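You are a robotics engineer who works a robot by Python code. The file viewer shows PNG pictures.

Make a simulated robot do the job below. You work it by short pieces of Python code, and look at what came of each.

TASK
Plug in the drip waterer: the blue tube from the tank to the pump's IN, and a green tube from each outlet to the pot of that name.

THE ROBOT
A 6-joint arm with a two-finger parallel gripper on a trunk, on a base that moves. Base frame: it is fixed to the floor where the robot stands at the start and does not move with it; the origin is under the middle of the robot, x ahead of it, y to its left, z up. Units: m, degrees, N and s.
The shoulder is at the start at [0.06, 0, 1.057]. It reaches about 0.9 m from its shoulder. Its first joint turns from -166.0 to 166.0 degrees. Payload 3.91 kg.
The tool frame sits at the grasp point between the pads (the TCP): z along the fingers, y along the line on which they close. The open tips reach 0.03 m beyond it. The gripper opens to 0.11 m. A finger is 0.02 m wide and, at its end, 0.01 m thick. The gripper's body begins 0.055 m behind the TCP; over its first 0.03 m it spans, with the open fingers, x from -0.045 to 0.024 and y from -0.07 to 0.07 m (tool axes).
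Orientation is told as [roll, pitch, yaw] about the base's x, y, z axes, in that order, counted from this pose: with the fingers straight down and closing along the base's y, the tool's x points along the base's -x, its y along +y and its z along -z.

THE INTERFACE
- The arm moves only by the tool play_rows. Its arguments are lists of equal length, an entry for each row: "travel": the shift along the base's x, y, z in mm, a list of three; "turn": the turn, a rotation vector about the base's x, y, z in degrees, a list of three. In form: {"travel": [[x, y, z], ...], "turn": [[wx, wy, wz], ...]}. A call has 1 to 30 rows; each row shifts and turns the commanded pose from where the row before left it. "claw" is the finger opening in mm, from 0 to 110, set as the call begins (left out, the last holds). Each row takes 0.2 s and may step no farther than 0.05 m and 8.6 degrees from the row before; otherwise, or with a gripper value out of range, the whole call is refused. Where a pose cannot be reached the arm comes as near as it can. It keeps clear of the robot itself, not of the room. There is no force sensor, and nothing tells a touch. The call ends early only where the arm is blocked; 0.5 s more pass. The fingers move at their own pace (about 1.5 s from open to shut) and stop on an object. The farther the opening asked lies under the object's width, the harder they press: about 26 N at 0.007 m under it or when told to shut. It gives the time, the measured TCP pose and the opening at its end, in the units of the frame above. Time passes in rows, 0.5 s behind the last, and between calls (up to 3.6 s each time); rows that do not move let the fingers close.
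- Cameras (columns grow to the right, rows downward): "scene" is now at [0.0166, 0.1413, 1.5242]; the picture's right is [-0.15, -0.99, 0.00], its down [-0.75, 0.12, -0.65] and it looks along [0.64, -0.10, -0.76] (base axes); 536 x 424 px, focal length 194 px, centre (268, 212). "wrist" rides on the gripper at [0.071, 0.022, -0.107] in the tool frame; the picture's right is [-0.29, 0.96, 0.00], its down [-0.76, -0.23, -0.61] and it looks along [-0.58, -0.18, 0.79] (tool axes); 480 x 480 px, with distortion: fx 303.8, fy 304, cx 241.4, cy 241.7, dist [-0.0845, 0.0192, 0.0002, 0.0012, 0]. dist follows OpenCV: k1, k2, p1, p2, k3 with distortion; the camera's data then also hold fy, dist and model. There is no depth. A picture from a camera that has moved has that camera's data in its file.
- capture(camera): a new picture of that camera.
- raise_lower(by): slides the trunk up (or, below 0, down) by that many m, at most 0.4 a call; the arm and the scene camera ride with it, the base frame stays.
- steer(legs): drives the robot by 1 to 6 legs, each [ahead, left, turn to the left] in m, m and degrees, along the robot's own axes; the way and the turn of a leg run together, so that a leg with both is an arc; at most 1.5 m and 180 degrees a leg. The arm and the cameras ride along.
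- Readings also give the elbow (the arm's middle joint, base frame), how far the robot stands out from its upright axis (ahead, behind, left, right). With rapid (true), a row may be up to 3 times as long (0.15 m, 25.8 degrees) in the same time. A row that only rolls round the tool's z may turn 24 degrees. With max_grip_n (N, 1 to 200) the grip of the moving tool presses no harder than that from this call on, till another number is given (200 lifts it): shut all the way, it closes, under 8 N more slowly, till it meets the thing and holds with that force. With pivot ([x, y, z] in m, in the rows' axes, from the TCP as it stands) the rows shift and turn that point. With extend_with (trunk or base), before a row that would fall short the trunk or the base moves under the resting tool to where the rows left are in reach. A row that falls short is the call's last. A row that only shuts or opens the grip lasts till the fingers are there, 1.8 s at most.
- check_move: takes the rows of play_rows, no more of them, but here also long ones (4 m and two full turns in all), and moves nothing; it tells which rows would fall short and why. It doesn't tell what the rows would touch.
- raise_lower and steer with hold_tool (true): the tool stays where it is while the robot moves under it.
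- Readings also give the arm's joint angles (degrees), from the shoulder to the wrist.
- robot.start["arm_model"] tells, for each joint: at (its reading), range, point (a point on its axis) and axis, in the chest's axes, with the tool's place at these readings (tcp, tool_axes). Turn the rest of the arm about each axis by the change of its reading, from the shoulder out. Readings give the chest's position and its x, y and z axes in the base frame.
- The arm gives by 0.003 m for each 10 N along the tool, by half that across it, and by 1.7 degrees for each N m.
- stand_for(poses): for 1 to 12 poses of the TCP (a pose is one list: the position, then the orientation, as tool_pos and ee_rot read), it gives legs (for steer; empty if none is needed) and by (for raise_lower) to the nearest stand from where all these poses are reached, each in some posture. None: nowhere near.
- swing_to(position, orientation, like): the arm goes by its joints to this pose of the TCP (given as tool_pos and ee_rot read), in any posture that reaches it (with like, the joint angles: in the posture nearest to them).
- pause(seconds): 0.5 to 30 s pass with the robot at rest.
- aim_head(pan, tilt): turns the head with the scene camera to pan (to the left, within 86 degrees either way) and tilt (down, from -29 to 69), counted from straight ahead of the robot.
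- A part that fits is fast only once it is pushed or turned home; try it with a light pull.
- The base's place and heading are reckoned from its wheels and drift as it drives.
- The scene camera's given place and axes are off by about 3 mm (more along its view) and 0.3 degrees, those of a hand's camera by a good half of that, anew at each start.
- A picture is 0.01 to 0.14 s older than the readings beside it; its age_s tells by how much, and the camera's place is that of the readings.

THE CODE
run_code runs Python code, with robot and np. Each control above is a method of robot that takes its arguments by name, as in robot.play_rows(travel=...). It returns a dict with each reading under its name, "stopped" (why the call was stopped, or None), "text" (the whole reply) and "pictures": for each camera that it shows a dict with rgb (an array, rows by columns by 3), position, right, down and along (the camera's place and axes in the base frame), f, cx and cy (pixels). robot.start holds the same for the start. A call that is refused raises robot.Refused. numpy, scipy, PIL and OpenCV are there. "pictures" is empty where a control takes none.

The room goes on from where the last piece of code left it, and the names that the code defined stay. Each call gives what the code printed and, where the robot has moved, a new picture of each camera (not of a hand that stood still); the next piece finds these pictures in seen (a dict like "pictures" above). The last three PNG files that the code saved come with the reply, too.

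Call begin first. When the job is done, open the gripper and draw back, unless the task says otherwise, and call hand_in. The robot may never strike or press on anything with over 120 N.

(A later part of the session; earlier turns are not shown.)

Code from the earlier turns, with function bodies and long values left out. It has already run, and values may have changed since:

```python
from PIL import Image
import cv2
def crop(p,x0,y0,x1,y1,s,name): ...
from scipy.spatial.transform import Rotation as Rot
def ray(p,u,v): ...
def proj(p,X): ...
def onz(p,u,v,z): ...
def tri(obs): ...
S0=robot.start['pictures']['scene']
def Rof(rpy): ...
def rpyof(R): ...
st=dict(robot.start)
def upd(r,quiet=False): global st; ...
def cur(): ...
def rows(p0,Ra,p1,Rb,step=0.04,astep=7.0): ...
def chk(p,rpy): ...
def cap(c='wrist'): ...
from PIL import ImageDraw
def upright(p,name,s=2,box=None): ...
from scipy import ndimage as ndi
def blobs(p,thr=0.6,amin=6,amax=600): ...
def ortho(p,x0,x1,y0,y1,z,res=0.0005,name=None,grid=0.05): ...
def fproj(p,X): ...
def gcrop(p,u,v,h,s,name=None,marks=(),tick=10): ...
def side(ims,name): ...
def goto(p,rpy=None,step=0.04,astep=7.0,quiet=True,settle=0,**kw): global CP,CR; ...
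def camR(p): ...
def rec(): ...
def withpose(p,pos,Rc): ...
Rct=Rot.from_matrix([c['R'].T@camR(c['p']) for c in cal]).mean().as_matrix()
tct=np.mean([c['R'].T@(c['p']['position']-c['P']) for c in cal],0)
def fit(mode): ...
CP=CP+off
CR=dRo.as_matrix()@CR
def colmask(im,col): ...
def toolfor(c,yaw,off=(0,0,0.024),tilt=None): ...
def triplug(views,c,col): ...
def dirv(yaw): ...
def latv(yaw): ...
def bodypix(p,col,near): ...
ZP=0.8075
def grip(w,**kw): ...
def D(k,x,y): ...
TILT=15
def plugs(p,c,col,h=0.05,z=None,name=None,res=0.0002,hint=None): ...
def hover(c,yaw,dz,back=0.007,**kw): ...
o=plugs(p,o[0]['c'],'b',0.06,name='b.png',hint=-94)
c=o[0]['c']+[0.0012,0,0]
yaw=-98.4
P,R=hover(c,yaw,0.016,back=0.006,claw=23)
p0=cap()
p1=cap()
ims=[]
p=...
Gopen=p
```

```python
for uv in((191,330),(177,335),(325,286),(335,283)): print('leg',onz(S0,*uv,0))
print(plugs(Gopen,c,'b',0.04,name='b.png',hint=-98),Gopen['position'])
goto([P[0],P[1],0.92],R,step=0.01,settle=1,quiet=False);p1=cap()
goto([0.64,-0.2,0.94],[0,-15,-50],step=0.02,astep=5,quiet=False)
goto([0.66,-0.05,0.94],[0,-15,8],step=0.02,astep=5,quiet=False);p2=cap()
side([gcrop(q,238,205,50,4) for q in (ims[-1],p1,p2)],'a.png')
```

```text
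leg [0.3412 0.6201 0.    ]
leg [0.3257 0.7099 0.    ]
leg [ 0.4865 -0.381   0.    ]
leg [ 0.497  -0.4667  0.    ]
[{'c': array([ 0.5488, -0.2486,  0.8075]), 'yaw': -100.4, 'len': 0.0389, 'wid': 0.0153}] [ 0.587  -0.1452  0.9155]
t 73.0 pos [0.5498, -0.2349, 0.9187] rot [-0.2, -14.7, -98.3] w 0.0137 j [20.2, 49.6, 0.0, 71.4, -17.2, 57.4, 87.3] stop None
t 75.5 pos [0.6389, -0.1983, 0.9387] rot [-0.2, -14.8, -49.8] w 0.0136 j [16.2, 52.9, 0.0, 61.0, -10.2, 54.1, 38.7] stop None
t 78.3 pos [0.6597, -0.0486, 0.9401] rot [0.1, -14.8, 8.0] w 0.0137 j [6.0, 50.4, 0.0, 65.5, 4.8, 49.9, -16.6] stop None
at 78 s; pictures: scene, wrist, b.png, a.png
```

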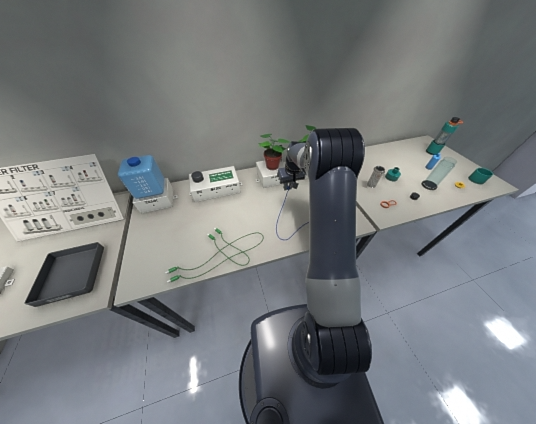

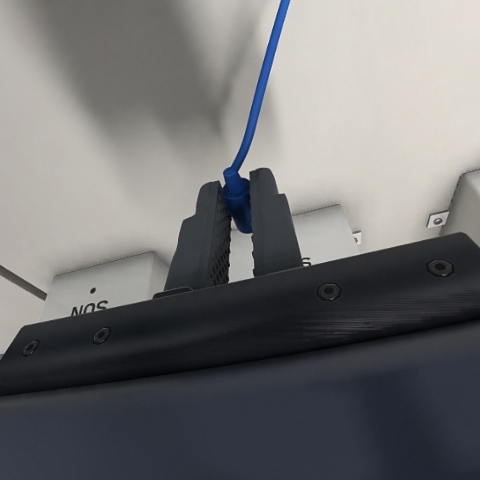

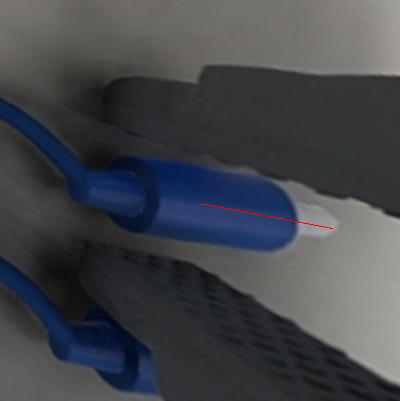

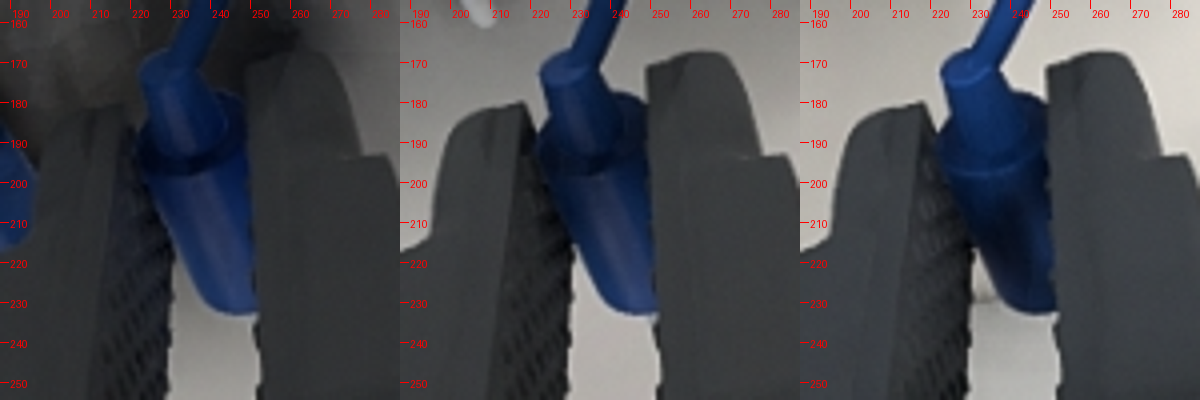

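```python
print(chk([0.70,0.05,0.93],[0,-15,8]))
goto([0.71,0.0,0.93],[0,-15,8],step=0.02,quiet=False)
goto([0.68,0.22,0.93],[0,-15,8],step=0.02,quiet=False)
crop(cap('scene'),100,110,370,300,4,'a.png')
```

```text
every row is in reach
t 79.9 pos [0.71, 0.0023, 0.9318] rot [0.0, -15.0, 7.9] w 0.0137 j [0.6, 57.8, 0.0, 53.0, 2.7, 54.4, -9.7] stop None
t 83.2 pos [0.6786, 0.219, 0.9291] rot [0.0, -15.0, 7.9] w 0.0137 j [-20.5, 59.1, 0.0, 50.6, -3.9, 55.6, 14.5] stop None
at 83 s; pictures: scene, wrist, a.png
```

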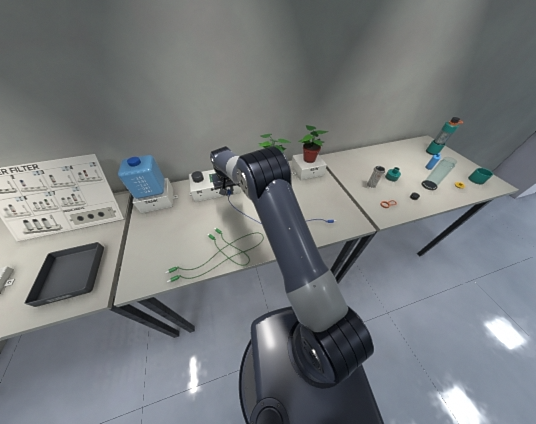

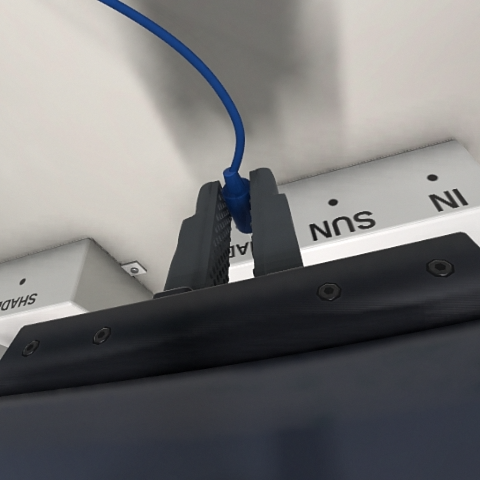

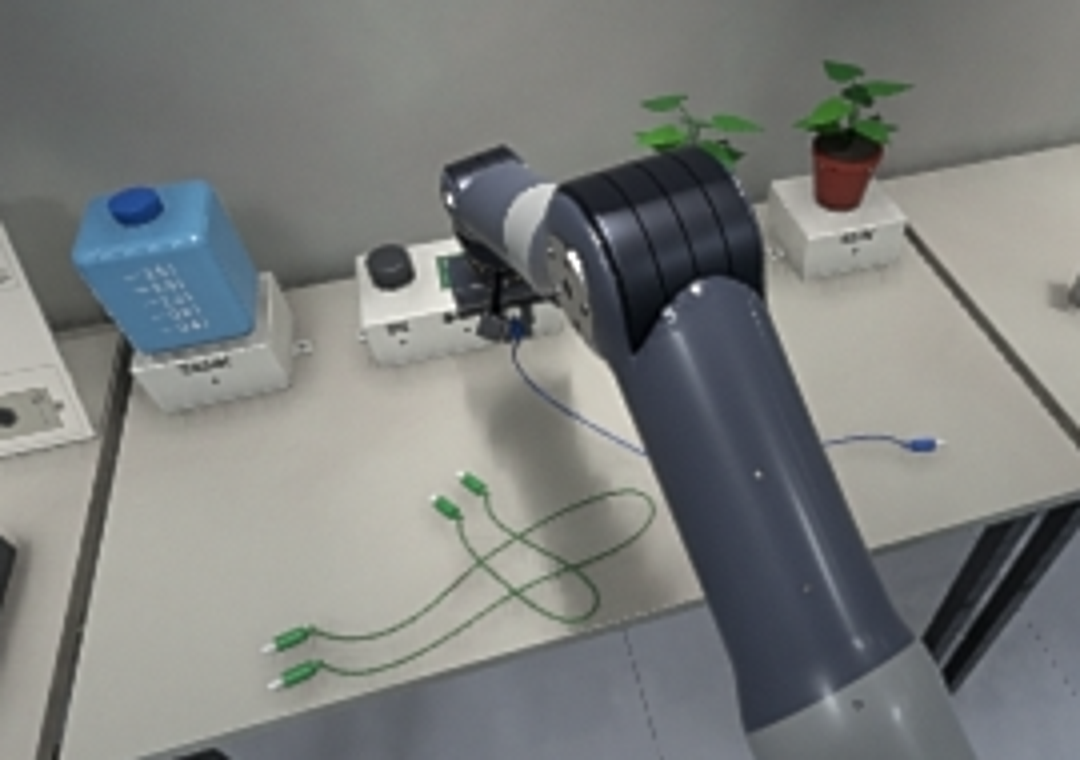

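```python
r=upd(robot.steer(legs=[[0.03,0.38,0]],hold_tool=True));print(r['text'])
print(CP,cur()[0]-CP)
```

```text
t 91.2 pos [0.6758, 0.2133, 0.9294] rot [0.0, -15.0, 7.6] w 0.0136 j [17.5, 52.6, 0.0, 63.2, 8.3, 50.8, -29.8] stop None
time: 91.2
tool_pos: [0.6758, 0.2133, 0.9294]
ee_rot: [0.0, -15.0, 7.6]
gripper_width: 0.0136
joint angles: [17.5, 52.6, 0.0, 63.2, 8.3, 50.8, -29.8]
elbow: [0.3464, 0.2928, 1.3012]
trunk travel left (down, up): [-0.497, 0.093]
robot x, y, heading: [0.0295, 0.3758, -0.0]
stands out: [0.678, 0.296, 0.296, 0.296]
chest position: [0.0285, 0.3783, 1.0568]
chest axes: [[1.0, -0.005, -0.001], [0.005, 1.0, -0.0002], [0.001, 0.0002, 1.0]]
head pan, tilt: [-8.8, 49.5]
[0.68 0.22 0.93] [-0.0042 -0.0067 -0.0006]
at 91 s; pictures: scene, wrist
```

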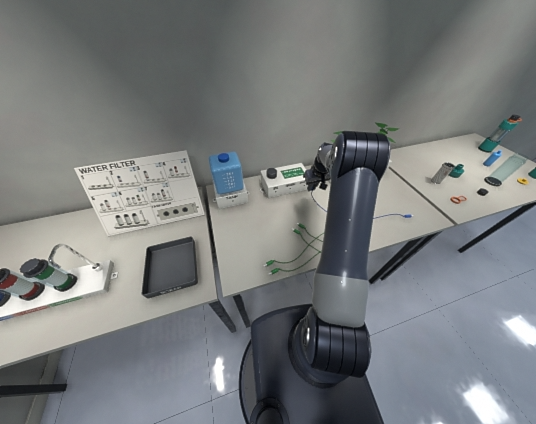

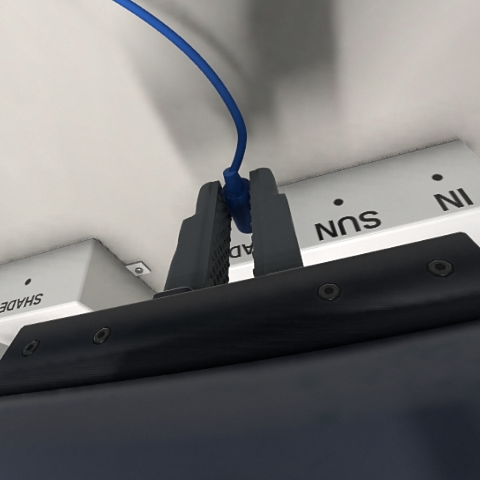

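```python
CP=CP+np.array([-0.0035,-0.0062,0]);
YAW=8.3
goto([0.655,0.4,0.93],[0,-15,YAW],step=0.02)
goto([0.63,0.53,0.92],[0,-15,YAW],step=0.02)
def view(pos,rpy=None,**kw):
    goto(pos,rpy,settle=2,step=0.02,**kw);p=cap();P,R=cur();return dict(p=p,P=P,R=R,CP=CP.copy(),CR=CR.copy())
def holepix(p,X,tol=14):
    e=fproj(p,X)[0];b=[q for q in blobs(p,amin=12) if np.hypot(q[0]-e[0],q[1]-e[1])<tol]
    return (min(b,key=lambda q:np.hypot(q[0]-e[0],q[1]-e[1])) if b else None),e
def fpos(Hh,back,lat,up): return np.array(Hh)-back*dirv(YAW)+lat*latv(YAW)+[0,0,up]
HT=np.array([0.7284,0.5858,0.838])
vs=[]
for b,l,u in[(0.10,-0.05,0.06),(0.06,-0.045,0.03),(0.06,0.05,0.03),(0.10,0.06,0.06),(0.07,0.055,0.015)]:
    v=view(fpos(HT,b,l,u));vs.append(v);print(holepix(v['p'],HT),v['P']-v['CP'])
side([gcrop(v['p'],240,220,160,1,tick=50) for v in vs],'a.png')
```

```text
((np.float64(335.61), np.float64(233.18), 61, np.int64(10), np.int64(8)), array([338.9036, 235.4679])) [-0.0013 -0.0019 -0.0014]
((np.float64(334.51), np.float64(233.46), 98, np.int64(13), np.int64(10)), array([337.3886, 237.2736])) [-0.0025  0.0001  0.0003]
(None, array([194.4707, 269.2804])) [-0.0006 -0.0001 -0.0006]
(None, array([200.9814, 266.3431])) [-0.0026  0.0025 -0.0013]
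(None, array([191.932 , 295.8958])) [-0.003   0.001  -0.0011]
at 102 s; pictures: scene, wrist, a.png
```

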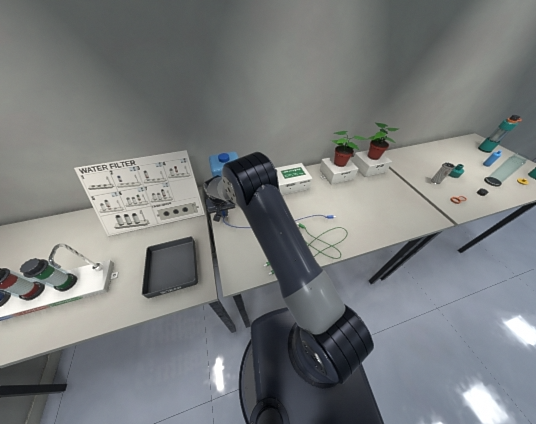

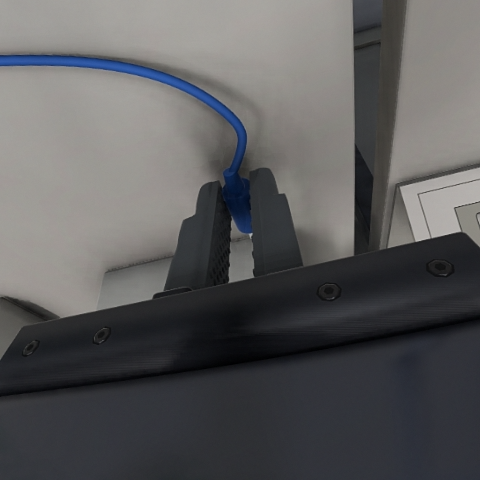

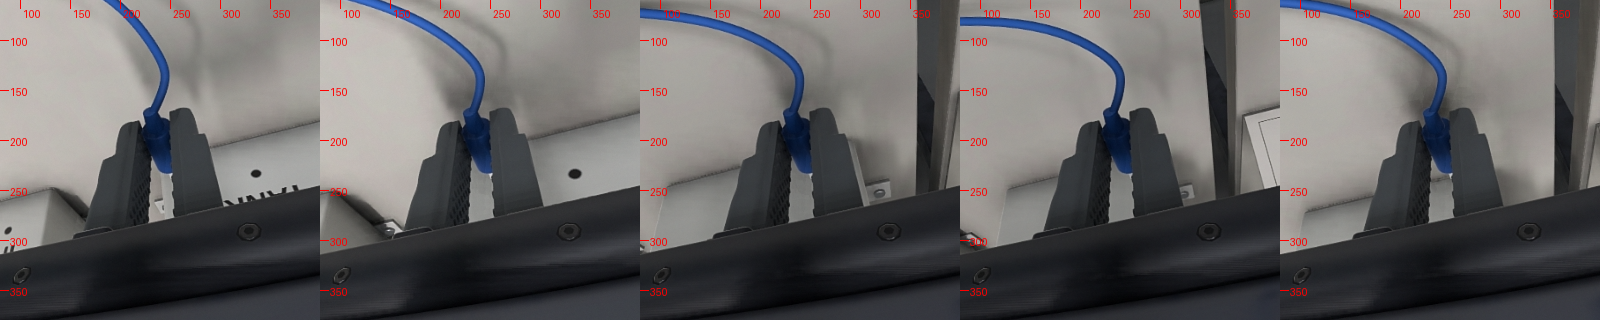

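```python
vs=vs[:2]
for b,l,u in[(0.06,0.075,0.06),(0.06,0.02,0.10),(0.06,-0.05,0.09),(0.06,-0.10,0.045),(0.06,-0.03,0.04)]:
    v=view(fpos(HT,b,l,u));vs.append(v);print(holepix(v['p'],HT),v['P']-v['CP'])
def campose(v,mode):
    if mode=='cam': return v['p']
    if mode=='meas': return withpose(v['p'],v['P']+v['R']@tct,v['R']@Rct)
    if mode=='cmd': return withpose(v['p'],v['CP']+v['CR']@tct,v['CR']@Rct)
def trih(vs,Hh):
    ob=[(v,holepix(v['p'],Hh)[0]) for v in vs];ob=[(v,b) for v,b in ob if b is not None]
    out={}
    for m in('cam','meas','cmd'):
        X,r=tri([(campose(v,m),b[0],b[1]) for v,b in ob]);out[m]=X;print(m,X,np.array(r).tolist())
    return out
T=trih(vs,HT)
side([gcrop(v['p'],260,200,180,1,tick=50) for v in vs[2:]],'a.png')
```

```text
((np.float64(156.52), np.float64(241.12), 57, np.int64(10), np.int64(9)), array([164.8324, 242.8482])) [-0.0013  0.0011  0.    ]
(None, array([232.0869, 188.1735])) [-0.0028 -0.0005 -0.0009]
((np.float64(319.61), np.float64(168.31), 56, np.int64(10), np.int64(7)), array([322.0782, 171.1718])) [-0.002   0.0011 -0.0003]
((np.float64(418.18), np.float64(193.94), 94, np.int64(13), np.int64(9)), array([416.3702, 198.0711])) [-0.0028  0.      0.0007]
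((np.float64(305.84), np.float64(226.91), 85, np.int64(12), np.int64(9)), array([310.1861, 228.6327])) [-0.0032  0.001   0.0001]
cam [0.7211 0.5824 0.8414] [[1.0, 0.5], [-0.0, 1.5], [0.0, 0.1], [-0.5, -1.3], [-1.4, 0.2], [0.4, -0.8]]
meas [0.7216 0.583  0.8406] [[1.5, 0.0], [0.3, 0.1], [-0.0, -0.9], [-1.0, 0.2], [-0.5, -0.5], [-0.5, 1.3]]
cmd [0.7224 0.5829 0.8417] [[-2.1, 0.3], [0.7, 0.4], [0.2, -0.2], [0.1, -0.5], [0.5, -0.2], [1.0, 0.2]]
at 114 s; pictures: scene, wrist, a.png
```

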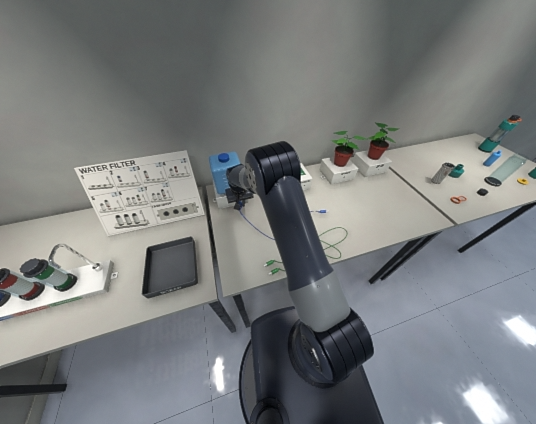

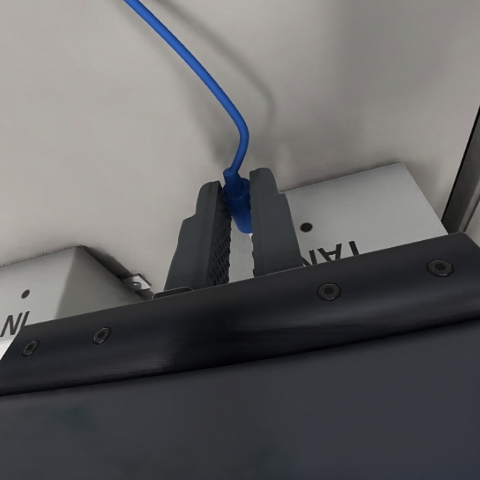

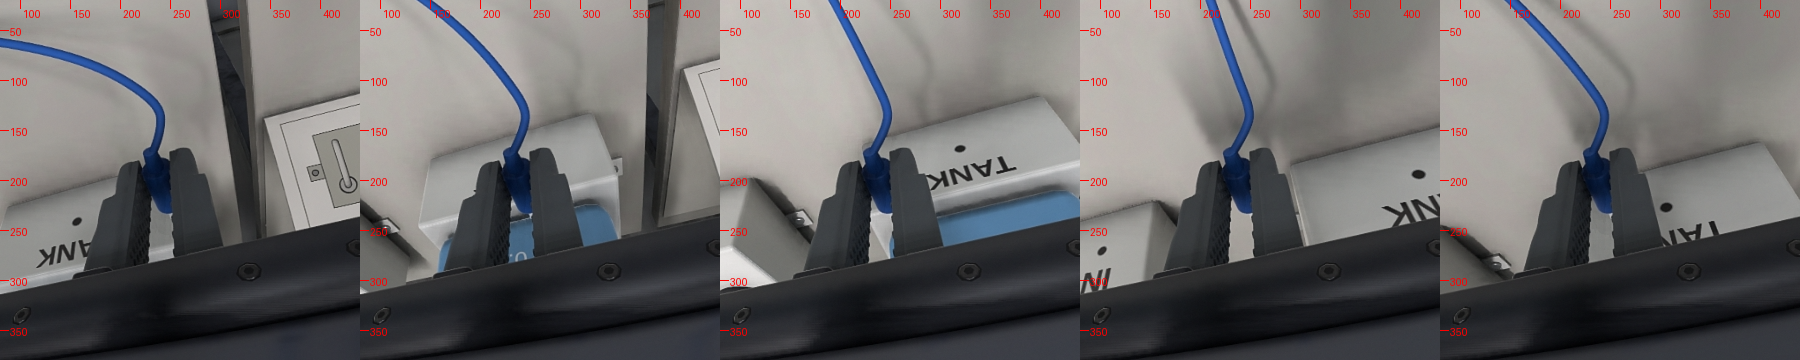

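```python
HT=np.array([0.7217,0.5829,0.8412])
def faceimg(p,Hh,w=0.09,up=0.06,dn=0.06,res=0.00025,yaw=None,back=0):
    yaw=YAW if yaw is None else yaw
    ls=np.arange(w,-w,-res);zs=np.arange(up,-dn,-res);Z,L=np.meshgrid(zs,ls,indexing='ij')
    Pw=Hh-back*dirv(yaw)+L.reshape(-1,1)*latv(yaw)+Z.reshape(-1,1)*np.array([0,0,1.])
    uv=fproj(p,Pw).reshape(len(zs),len(ls),2).astype(np.float32)
    im=Image.fromarray(cv2.remap(np.array(p['rgb']).astype(np.uint8),uv[...,0],uv[...,1],cv2.INTER_CUBIC));d=ImageDraw.Draw(im)
    for z in np.arange(-np.floor(dn*100)/100,up,0.01):
        r=(up-z)/res;d.text((0,r-5),'%d'%round(z*1000),fill=(255,0,0))
        for l in np.arange(-np.floor(w*100)/100,w,0.01): d.point([((w-l)/res+a,r+b) for a,b in((0,0),(1,0),(-1,0),(0,1),(0,-1))],fill=(255,0,0))
    return im
side([faceimg(vs[i]['p'],HT) for i in (4,6)],'a.png')
# plug model from the open-finger picture
def plugmodel(c,a,r=0.0075,L=0.030,rt=0.003,Lt=0.012):
    a=a/np.linalg.norm(a);n1=np.cross(a,[0,0,1.]);n1/=np.linalg.norm(n1);n2=np.cross(a,n1)
    th=np.linspace(0,2*np.pi,40);ring=np.outer(np.cos(th),n1)+np.outer(np.sin(th),n2)
    return [c-a*L/2+r*ring,c+a*L/2+r*ring,c+a*(L/2+Lt-0.002)+rt*ring*0.9,np.array([c-a*L/2,c+a*(L/2+Lt)])]
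def overlay(p,curves,u=238,v=205,h=50,s=8):
    im=gcrop(p,u,v,h,s);d=ImageDraw.Draw(im);x0,y0=int(u-h),int(v-h)
    for cv in curves:
        q=(fproj(p,cv)-[x0,y0]+.5)*s;d.line([tuple(x) for x in q],fill=(255,255,0))
    return im
side([overlay(Gopen,plugmodel(np.array([0.5490,-0.2483,0.8075]),dirv(-99.5)))],'b.png')
```

```text
at 114 s; pictures: a.png, b.png
```

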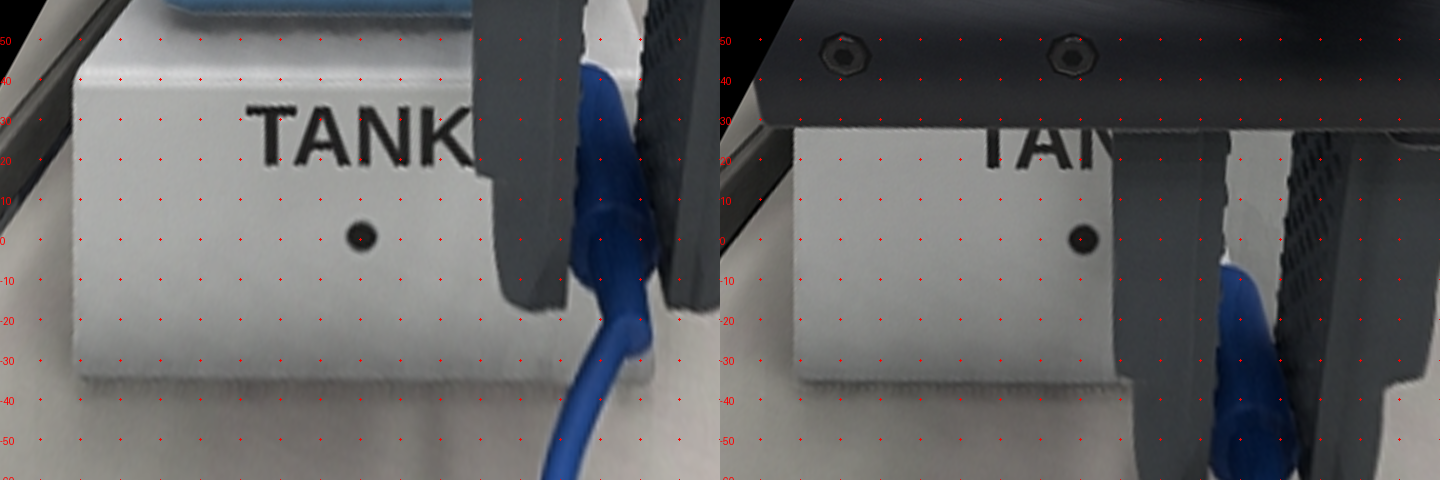

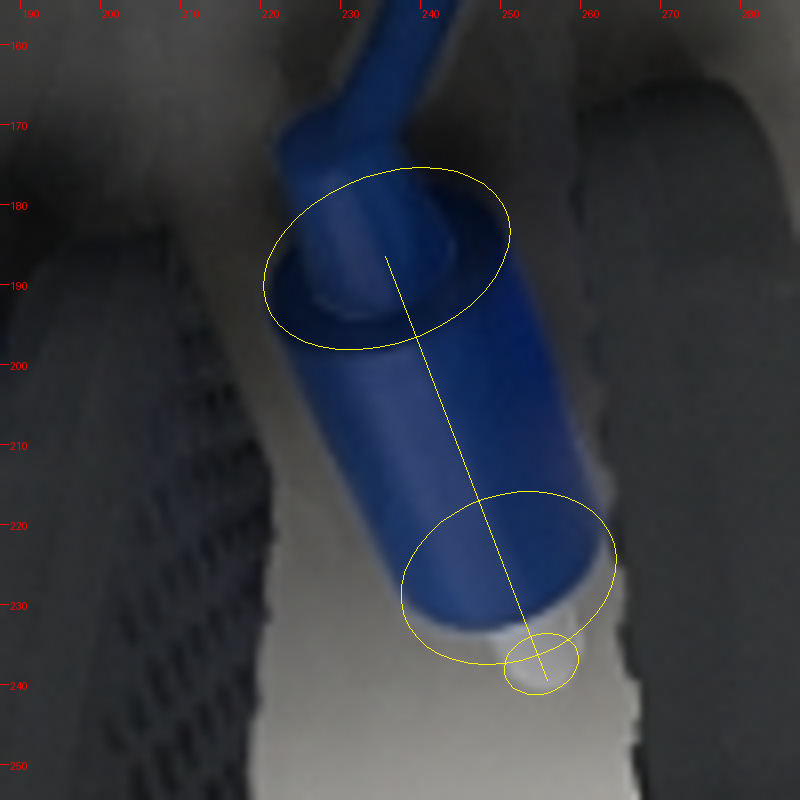

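```python
q=fpos(HT,0.058,-0.045,0)
tv=[]
for z in (0.85,0.84,0.837,0.835,0.833,0.831):
    v=view([q[0],q[1],z]);tv.append(v);b,e=holepix(v['p'],HT);print(z,v['P'],v['p']['position'],b and b[:2],e)
side([gcrop(v['p'],290,230,90,3,tick=20) for v in (tv[0],tv[-1])],'a.png')
```

```text
0.85 [0.6686 0.5296 0.8493] [0.5706 0.5357 0.9334] None [348.9705 262.6183]
0.84 [0.6678 0.5299 0.8392] [0.5709 0.535  0.9239] None [354.9234 276.5555]
0.837 [0.668  0.53   0.8359] [0.5707 0.5352 0.9199] None [356.8261 282.9881]
0.835 [0.6689 0.5303 0.8347] [0.57   0.5371 0.9183] None [353.2661 286.7912]
0.833 [0.6679 0.5301 0.8323] [0.5706 0.5374 0.9163] None [355.1777 289.7998]
0.831 [0.6692 0.53   0.8309] [0.5708 0.5362 0.9155] None [357.2364 290.5564]
at 119 s; pictures: scene, wrist, a.png
```

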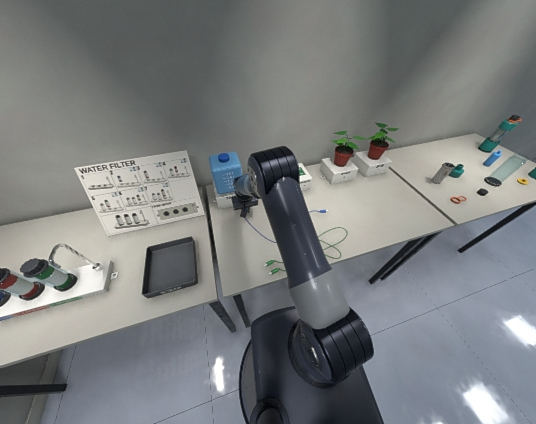

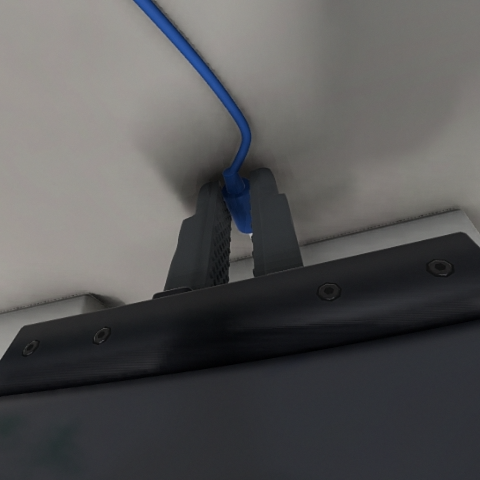

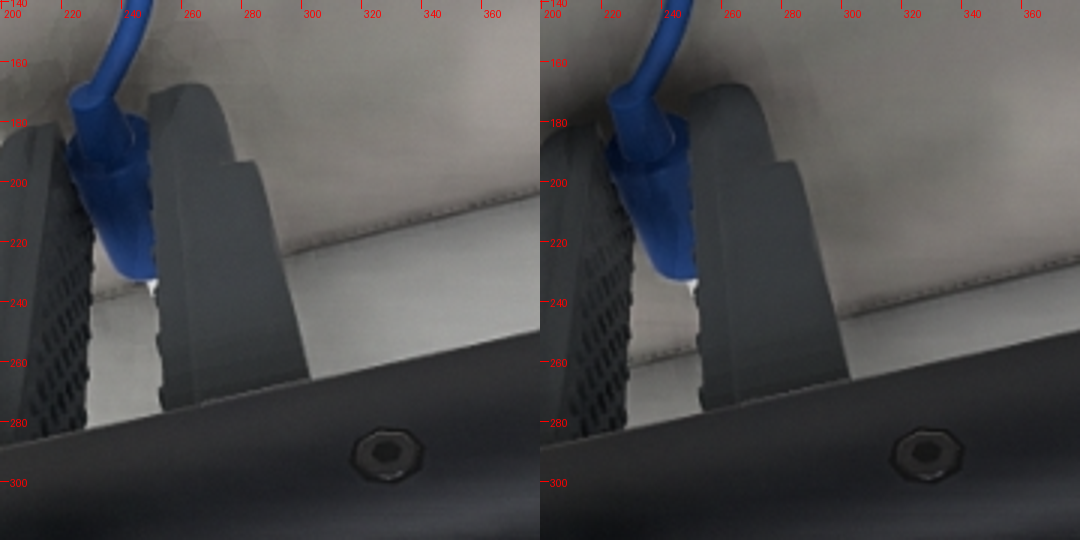

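```python
v=view([q[0],q[1],0.829]);tv.append(v);print(v['P'])
goto([q[0],q[1],0.86],step=0.01)
def edgev(p,u0,u1,v0,v1):
    g=np.array(p['rgb']).astype(float).mean(2);o=[]
    for u in range(u0,u1):
        vv=np.arange(v0,v1);off=int(round(-0.25*(u-u0)));col=ndi.gaussian_filter1d(g[:,u],0.7);d=np.gradient(col)
        i=v0+off+np.argmax(d[v0+off:v1+off]);o.append((u,i+0.5*(d[i-1]-d[i+1])/(d[i-1]-2*d[i]+d[i+1])))
    o=np.array(o);k=np.polyfit(o[:,0],o[:,1],1);return k
for v in tv:
    k=edgev(v['p'],310,420,205,250)
    A=onz(v['p'],310,np.polyval(k,310),0.8);B=onz(v['p'],420,np.polyval(k,420),0.8)
    print(v['CP'][2],round(np.polyval(k,350),2),'edge ahead of HT (z=.8)',round((A-HT)@dirv(YAW)*1000,1),round((B-HT)@dirv(YAW)*1000,1),'yaw',np.degrees(np.arctan2(-(B-A)[0],(B-A)[1])))
```

```text
[0.6692 0.53   0.8309]
0.85 212.29 edge ahead of HT (z=.8) 6.2 6.7 yaw 7.900416807392319
0.84 225.61 edge ahead of HT (z=.8) 8.0 8.2 yaw 8.109680348599257
0.837 228.89 edge ahead of HT (z=.8) 5.9 6.3 yaw 7.971715974715698
0.835 231.58 edge ahead of HT (z=.8) 6.2 6.4 yaw 8.102714772120613
0.833 234.83 edge ahead of HT (z=.8) 7.0 7.5 yaw 7.830451708991327
0.831 235.16 edge ahead of HT (z=.8) 6.5 6.7 yaw 8.075359952417164
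0.829 234.93 edge ahead of HT (z=.8) 6.4 6.7 yaw 8.04698022569975
at 121 s; pictures: scene, wrist
```

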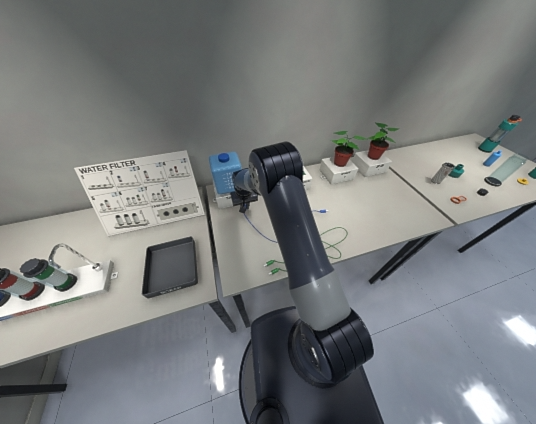

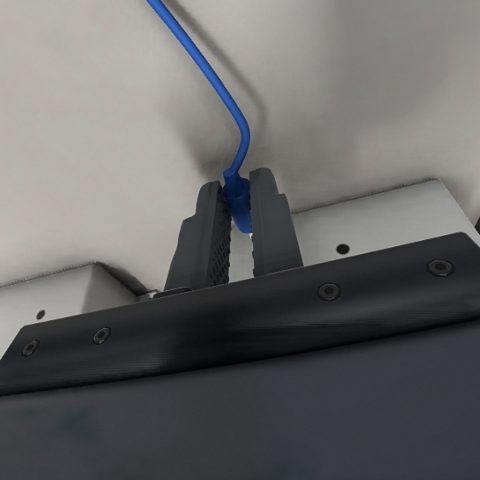

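```python
YAW=8.2
def onplane(p,u,v,X0,n):
    o,d=ray(p,u,v);return o+d*((X0-o)@n)/(d@n)
def tocam(p,X): return camR(p).T@(X-p['position'])
def fromcam(p,X): return p['position']+camR(p)@X
F0=HT+0.0065*dirv(YAW)
hs=[]
for v in vs:
    b,e=holepix(v['p'],HT)
    if b: hs.append(onplane(v['p'],b[0],b[1],F0,dirv(YAW)))
print(np.array(hs))
H1=np.mean([hs[i] for i in(0,1,5)],0)
sph=onz(Gopen,255.2,236,0.8073)
TIPc=tocam(Gopen,sph+0.003*dirv(-99)); print('tip in cam',TIPc,'tool',tct+Rct@TIPc,fproj(Gopen,fromcam(Gopen,TIPc)))
def tcp_for_tip(X): 
    R=Rof([0,-TILT,YAW]);return X-R@(tct+Rct@TIPc)
def rel(p,Hh):
    d=fromcam(p,TIPc)-Hh;return np.array([d@dirv(YAW),d@latv(YAW),d[2]])*1000
print(H1,tcp_for_tip(H1))
v=view(tcp_for_tip(fpos(H1,0.02,0.007,0.003)),[0,-TILT,YAW]);print(rel(v['p'],H1),v['P']-v['CP'])
v2=view(tcp_for_tip(fpos(H1,0.007,0.007,0.0)));print(rel(v2['p'],H1),v2['P']-v2['CP'])
side([gcrop(x['p'],245,235,50,7,marks=[tuple(fproj(x['p'],H1)[0]),(*fproj(x['p'],fromcam(x['p'],TIPc))[0],(255,255,0))]) for x in (v,v2)],'a.png')
```

```text
[[0.7281 0.5838 0.8355]
 [0.728  0.5847 0.8351]
 [0.7289 0.5787 0.8346]
 [0.728  0.5847 0.8349]
 [0.7276 0.5878 0.8355]
 [0.7282 0.5833 0.8362]]
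tip in cam [ 0.0086 -0.0015  0.1739] tool [-0.0308 -0.0019  0.0332] [[256.3917 239.141 ]]
[0.7281 0.584  0.8356] [0.6899 0.5804 0.8597]
[-21.1871   6.7916   1.6946] [-0.0018 -0.0003 -0.0014]
[-8.196   6.2636 -0.4431] [-0.0028 -0.0005 -0.0015]
at 123 s; pictures: scene, wrist, a.png
```

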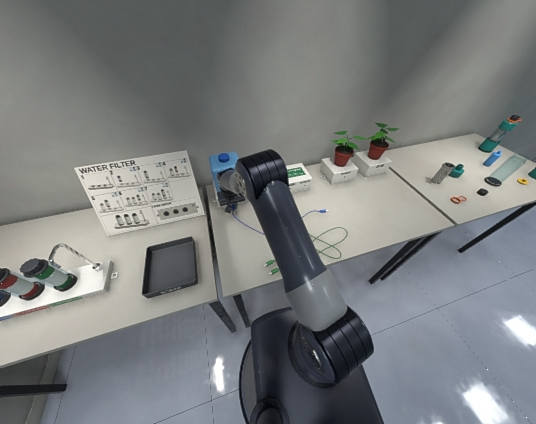

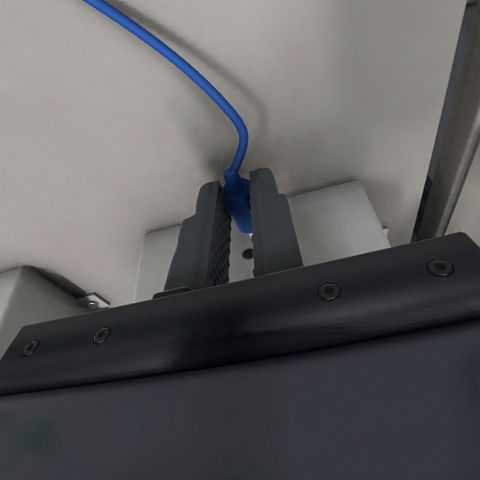

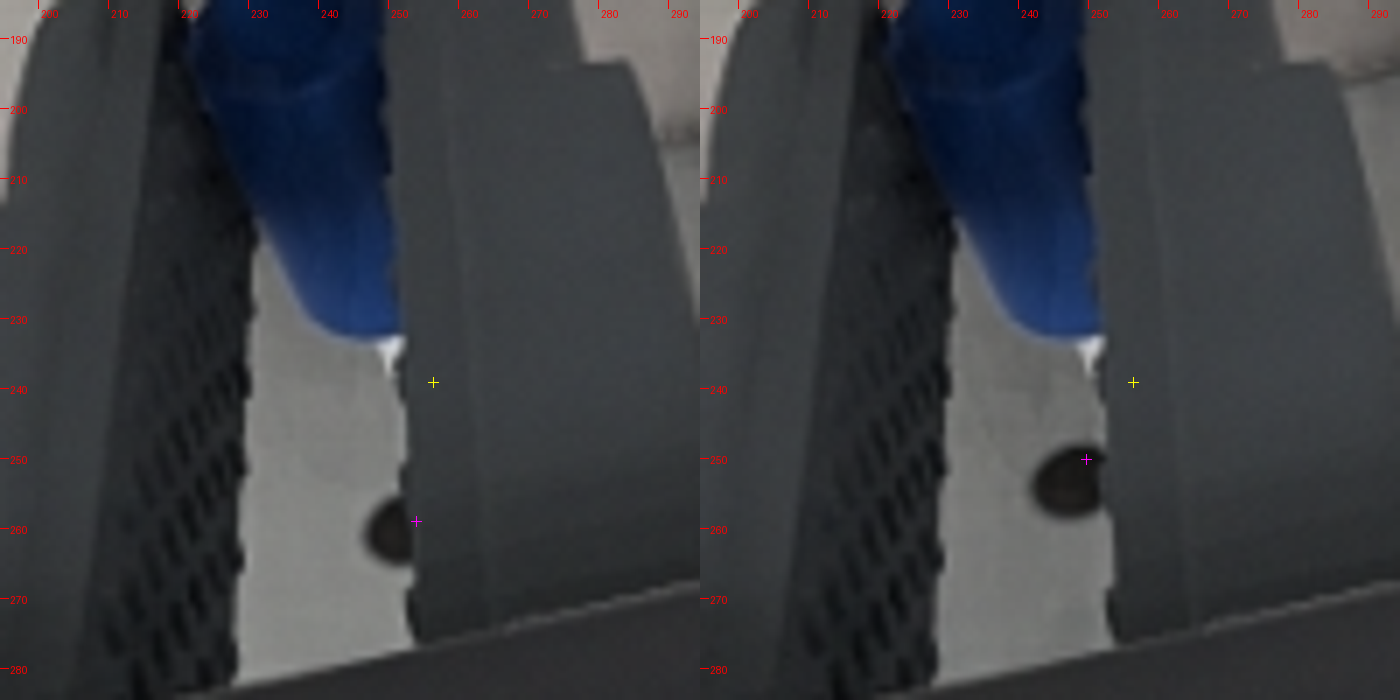

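```python
ZT=0.8045;ZP=0.8115
sph=onz(Gopen,255.2,236,ZP)
TIPc=tocam(Gopen,sph+0.003*dirv(-99)); print('tip in cam',TIPc,'tool',tct+Rct@TIPc)
print(rel(v2['p'],HT),fproj(v2['p'],HT),tcp_for_tip(HT),CP)
Hn=onplane(v2['p'],248,253.2,HT,dirv(YAW));print(Hn,rel(v2['p'],Hn))
def face_from_edge(p,rngs,z=None):
    # distance of the face, from its bottom edge on the table
    g=np.array(p['rgb']).astype(float).mean(2);out=[]
    for (u0,u1,v0,v1) in rngs:
        k=edgev(p,u0,u1,v0,v1)
        for u in(u0,u1): out.append(onz(p,u,np.polyval(k,u),z or ZT))
    return np.array(out)
E=face_from_edge(v2['p'],[(295,350,188,205),(152,176,222,238)]);print((E-HT)@dirv(YAW)*1000)
side([faceimg(v2['p'],HT)],'a.png')
```

```text
tip in cam [ 0.0083 -0.0013  0.1672] tool [-0.0269 -0.001   0.0279]
[-6.8175  7.2865 -1.8711] [[247.3561 251.787 ]] [0.6887 0.5792 0.8611] [0.682  0.5863 0.8597]
[0.7217 0.5832 0.8423] [-6.8175  7.0039 -2.9436]
[2.5565 2.6879 2.4141 2.4866]
at 123 s; pictures: a.png
```

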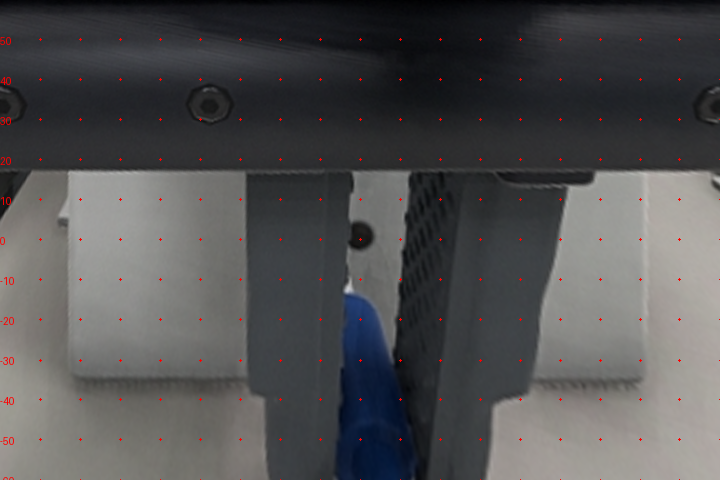

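```python
GM=np.zeros((480,480),np.uint8)
cv2.fillPoly(GM,[np.array([(0,335),(20,316),(148,292),(152,284),(163,282),(173,240),(178,213),(192,208),(194,183),(215,170),(222,160),(275,162),(280,188),(290,190),(306,260),(465,226),(480,240),(480,480),(0,480)])],1)
cv2.fillPoly(GM,[np.array([(233,238),(248,242),(249,273),(232,277)])],0)
def prep(p):
    rgb=np.array(p['rgb']);g=np.log(rgb.astype(float).mean(2)+5)
    bad=(GM>0)|ndi.binary_dilation(colmask(rgb,'b')|colmask(rgb,'g'),iterations=4)
    ok=(~bad).astype(float)
    f=lambda s:ndi.gaussian_filter(g*ok,s)/(ndi.gaussian_filter(ok,s)+1e-6)
    return f(0.9)-f(3.0),ndi.binary_erosion(~bad,iterations=2).astype(float)
def track(pref,Href,pnew,guess,lr=(0.08,-0.08),verbose=False):
    """hole in pnew's camera frame; the orientation is taken to be that of pref"""
    A,mA=prep(pref);B,mB=prep(pnew)
    L,Z=np.meshgrid(np.arange(lr[1],lr[0],0.0006),np.arange(-0.041,0.036,0.0006))
    Pw=Href+L.reshape(-1,1)*latv(YAW)+Z.reshape(-1,1)*np.array([0,0,1.])
    S=lambda I,uv:ndi.map_coordinates(I,[uv[:,1],uv[:,0]],order=1)
    uv=fproj(pref,Pw);k=S(mA,uv)>0.99;Pw=Pw[k];a=S(A,uv[k])
    def cost(d):
        uv=fproj(pref,Pw-d/1000);w=S(mB,uv);b=S(B,uv)
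        return -np.sum(w*a*b)/np.sqrt(np.sum(w*a*a)*np.sum(w*b*b)+1e-12)
    from scipy.optimize import minimize
    g=np.array(guess)*1000;best=None
    starts=[g+x*dirv(YAW)+y*latv(YAW) for x in(-8,-5,-2.5,0,2.5) for y in(-1.5,0,1.5)]
    starts.sort(key=cost)
    for s in starts[:3]:
        r=minimize(cost,s,method='Nelder-Mead',options=dict(initial_simplex=[s,s+[1,0,0],s+[0,1,0],s+[0,0,1]],xatol=0.03,fatol=1e-4))
        if best is None or r.fun<best.fun: best=r
    d=best.x/1000
    e=fromcam(pref,TIPc)+d-Href
    return np.array([e@dirv(YAW),e@latv(YAW),e[2]])*1000,-best.fun
def nudge(f=0,l=0,u=0,step=0.004,**kw):
    goto(CP+(f*dirv(YAW)+l*latv(YAW)+np.array([0,0,u]))/1000,step=step,settle=2,**kw);p=cap();P,R=cur();return dict(p=p,P=P,R=R,CP=CP.copy(),CR=CR.copy())
REF=v2;HREF=onplane(v2['p'],248,253.2,HT+0.001*dirv(YAW),dirv(YAW));print(rel(REF['p'],HREF))
def tr(v): 
    e,q=track(REF['p'],HREF,v['p'],v['CP']-REF['CP']);d=v['CP']-REF['CP'];m=v['P']-REF['P'];r0=rel(REF['p'],HREF)
    f=lambda d:np.round(r0+np.array([d@dirv(YAW),d@latv(YAW),d[2]])*1000,1)
    print('tip-hole (fwd,left,up) img',np.round(e,1),'q %.2f'%q,'cmd',f(d),'meas',f(m),'w',st['gripper_width']);return e
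tr(v)
v3=nudge(4,-7,2.3);tr(v3)
```

```text
[-7.8175  7.2154 -2.2079]
tip-hole (fwd,left,up) img [-19.7   7.6   0.8] q 0.87 cmd [-20.8   7.2   0.8] meas [-19.8   7.2   0.9] w 0.0136
tip-hole (fwd,left,up) img [-3.4  1.4  1.2] q 0.89 cmd [-3.8  0.2  0.1] meas [-3.2  1.4  0.6] w 0.0136
at 124 s; pictures: scene, wrist
```

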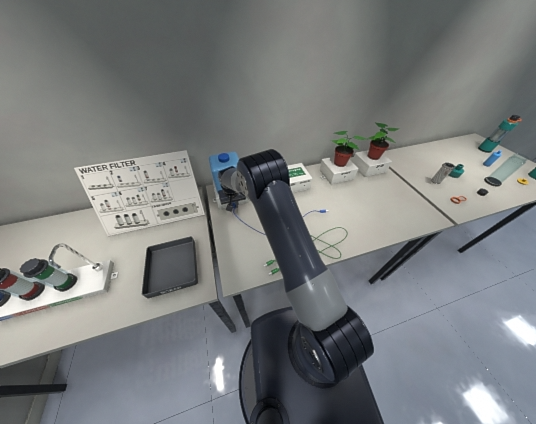

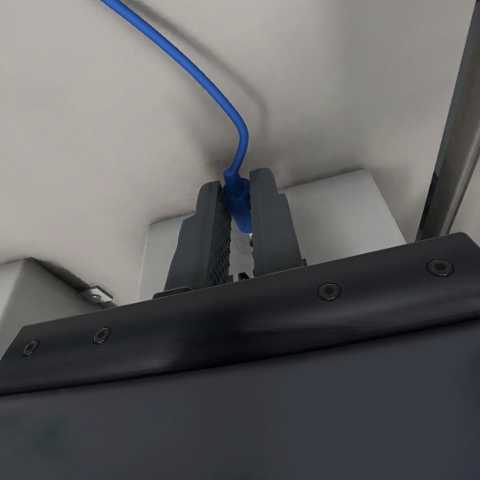

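```python
log=[]
v=nudge(1.5,-1.3,-0.8);e=tr(v);log.append(v)
v=nudge(2.5,-np.clip(e[1],-1,1)*0.7,-np.clip(e[2],-1,1)*0.7);e=tr(v);log.append(v)
v=nudge(3,0,0);e=tr(v);log.append(v)
side([gcrop(x['p'],245,225,50,5) for x in log],'a.png')
```

```text
tip-hole (fwd,left,up) img [-2.  -0.1  1. ] q 0.91 cmd [-2.3 -1.1 -0.7] meas [-2.1 -0.7  1. ] w 0.0136
tip-hole (fwd,left,up) img [-1.8 -0.1  0.8] q 0.91 cmd [ 0.2 -1.  -1.4] meas [-1.7 -0.6  1. ] w 0.0136
tip-hole (fwd,left,up) img [-1.8 -0.1  0.8] q 0.91 cmd [ 3.2 -1.  -1.4] meas [-1.2  0.1  0.7] w 0.0136
at 126 s; pictures: scene, wrist, a.png
```

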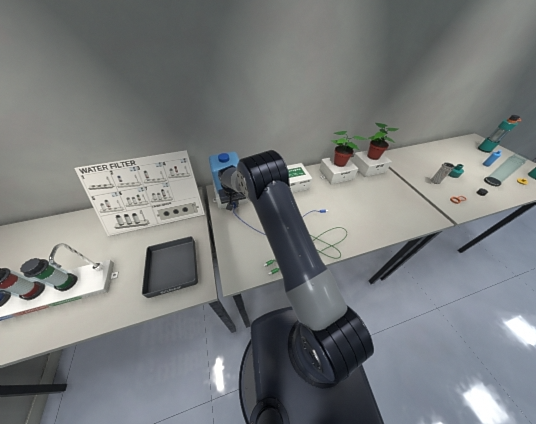

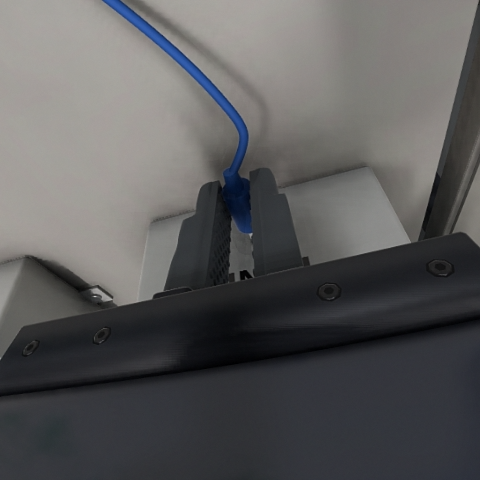

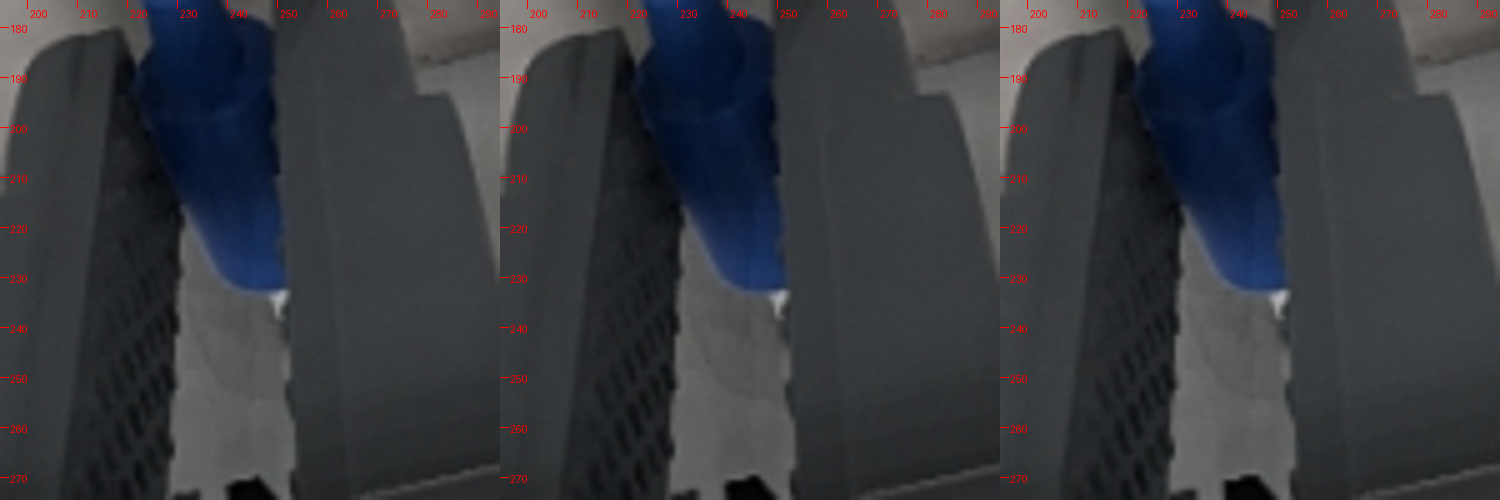

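```python
for x in [v2,v3]+log: print(rpyof(x['R']),x['P'],np.round(Rot.from_matrix(camR(x['p'])@camR(v2['p']).T).as_rotvec(degrees=True),2))
s=cap('scene')
v=nudge(-7,0,0);e=tr(v)
crop(s,190,135,290,235,9,'a.png')
gcrop(log[-1]['p'],252,238,16,25,'b.png',tick=2)
```

```text
[ -0.1 -14.9   8.1] [0.6792 0.5858 0.8582] [ 0. -0.  0.]
[ -0.1 -14.9   8. ] [0.6846 0.5807 0.861 ] [ 0.05  0.11 -0.04]
[ -0.1 -14.9   8.1] [0.686  0.5788 0.8614] [0.05 0.15 0.01]
[  0.  -14.7   8.1] [0.6864 0.5789 0.8614] [0.02 0.2  0.  ]
[ -0.2 -14.3   8. ] [0.6868 0.5797 0.8611] [-0.09  0.6  -0.04]
tip-hole (fwd,left,up) img [-2.4  0.1  0. ] q 0.90 cmd [-3.8 -1.  -1.4] meas [-1.8  0.3 -1.1] w 0.0136
at 127 s; pictures: scene, wrist, a.png, b.png
```

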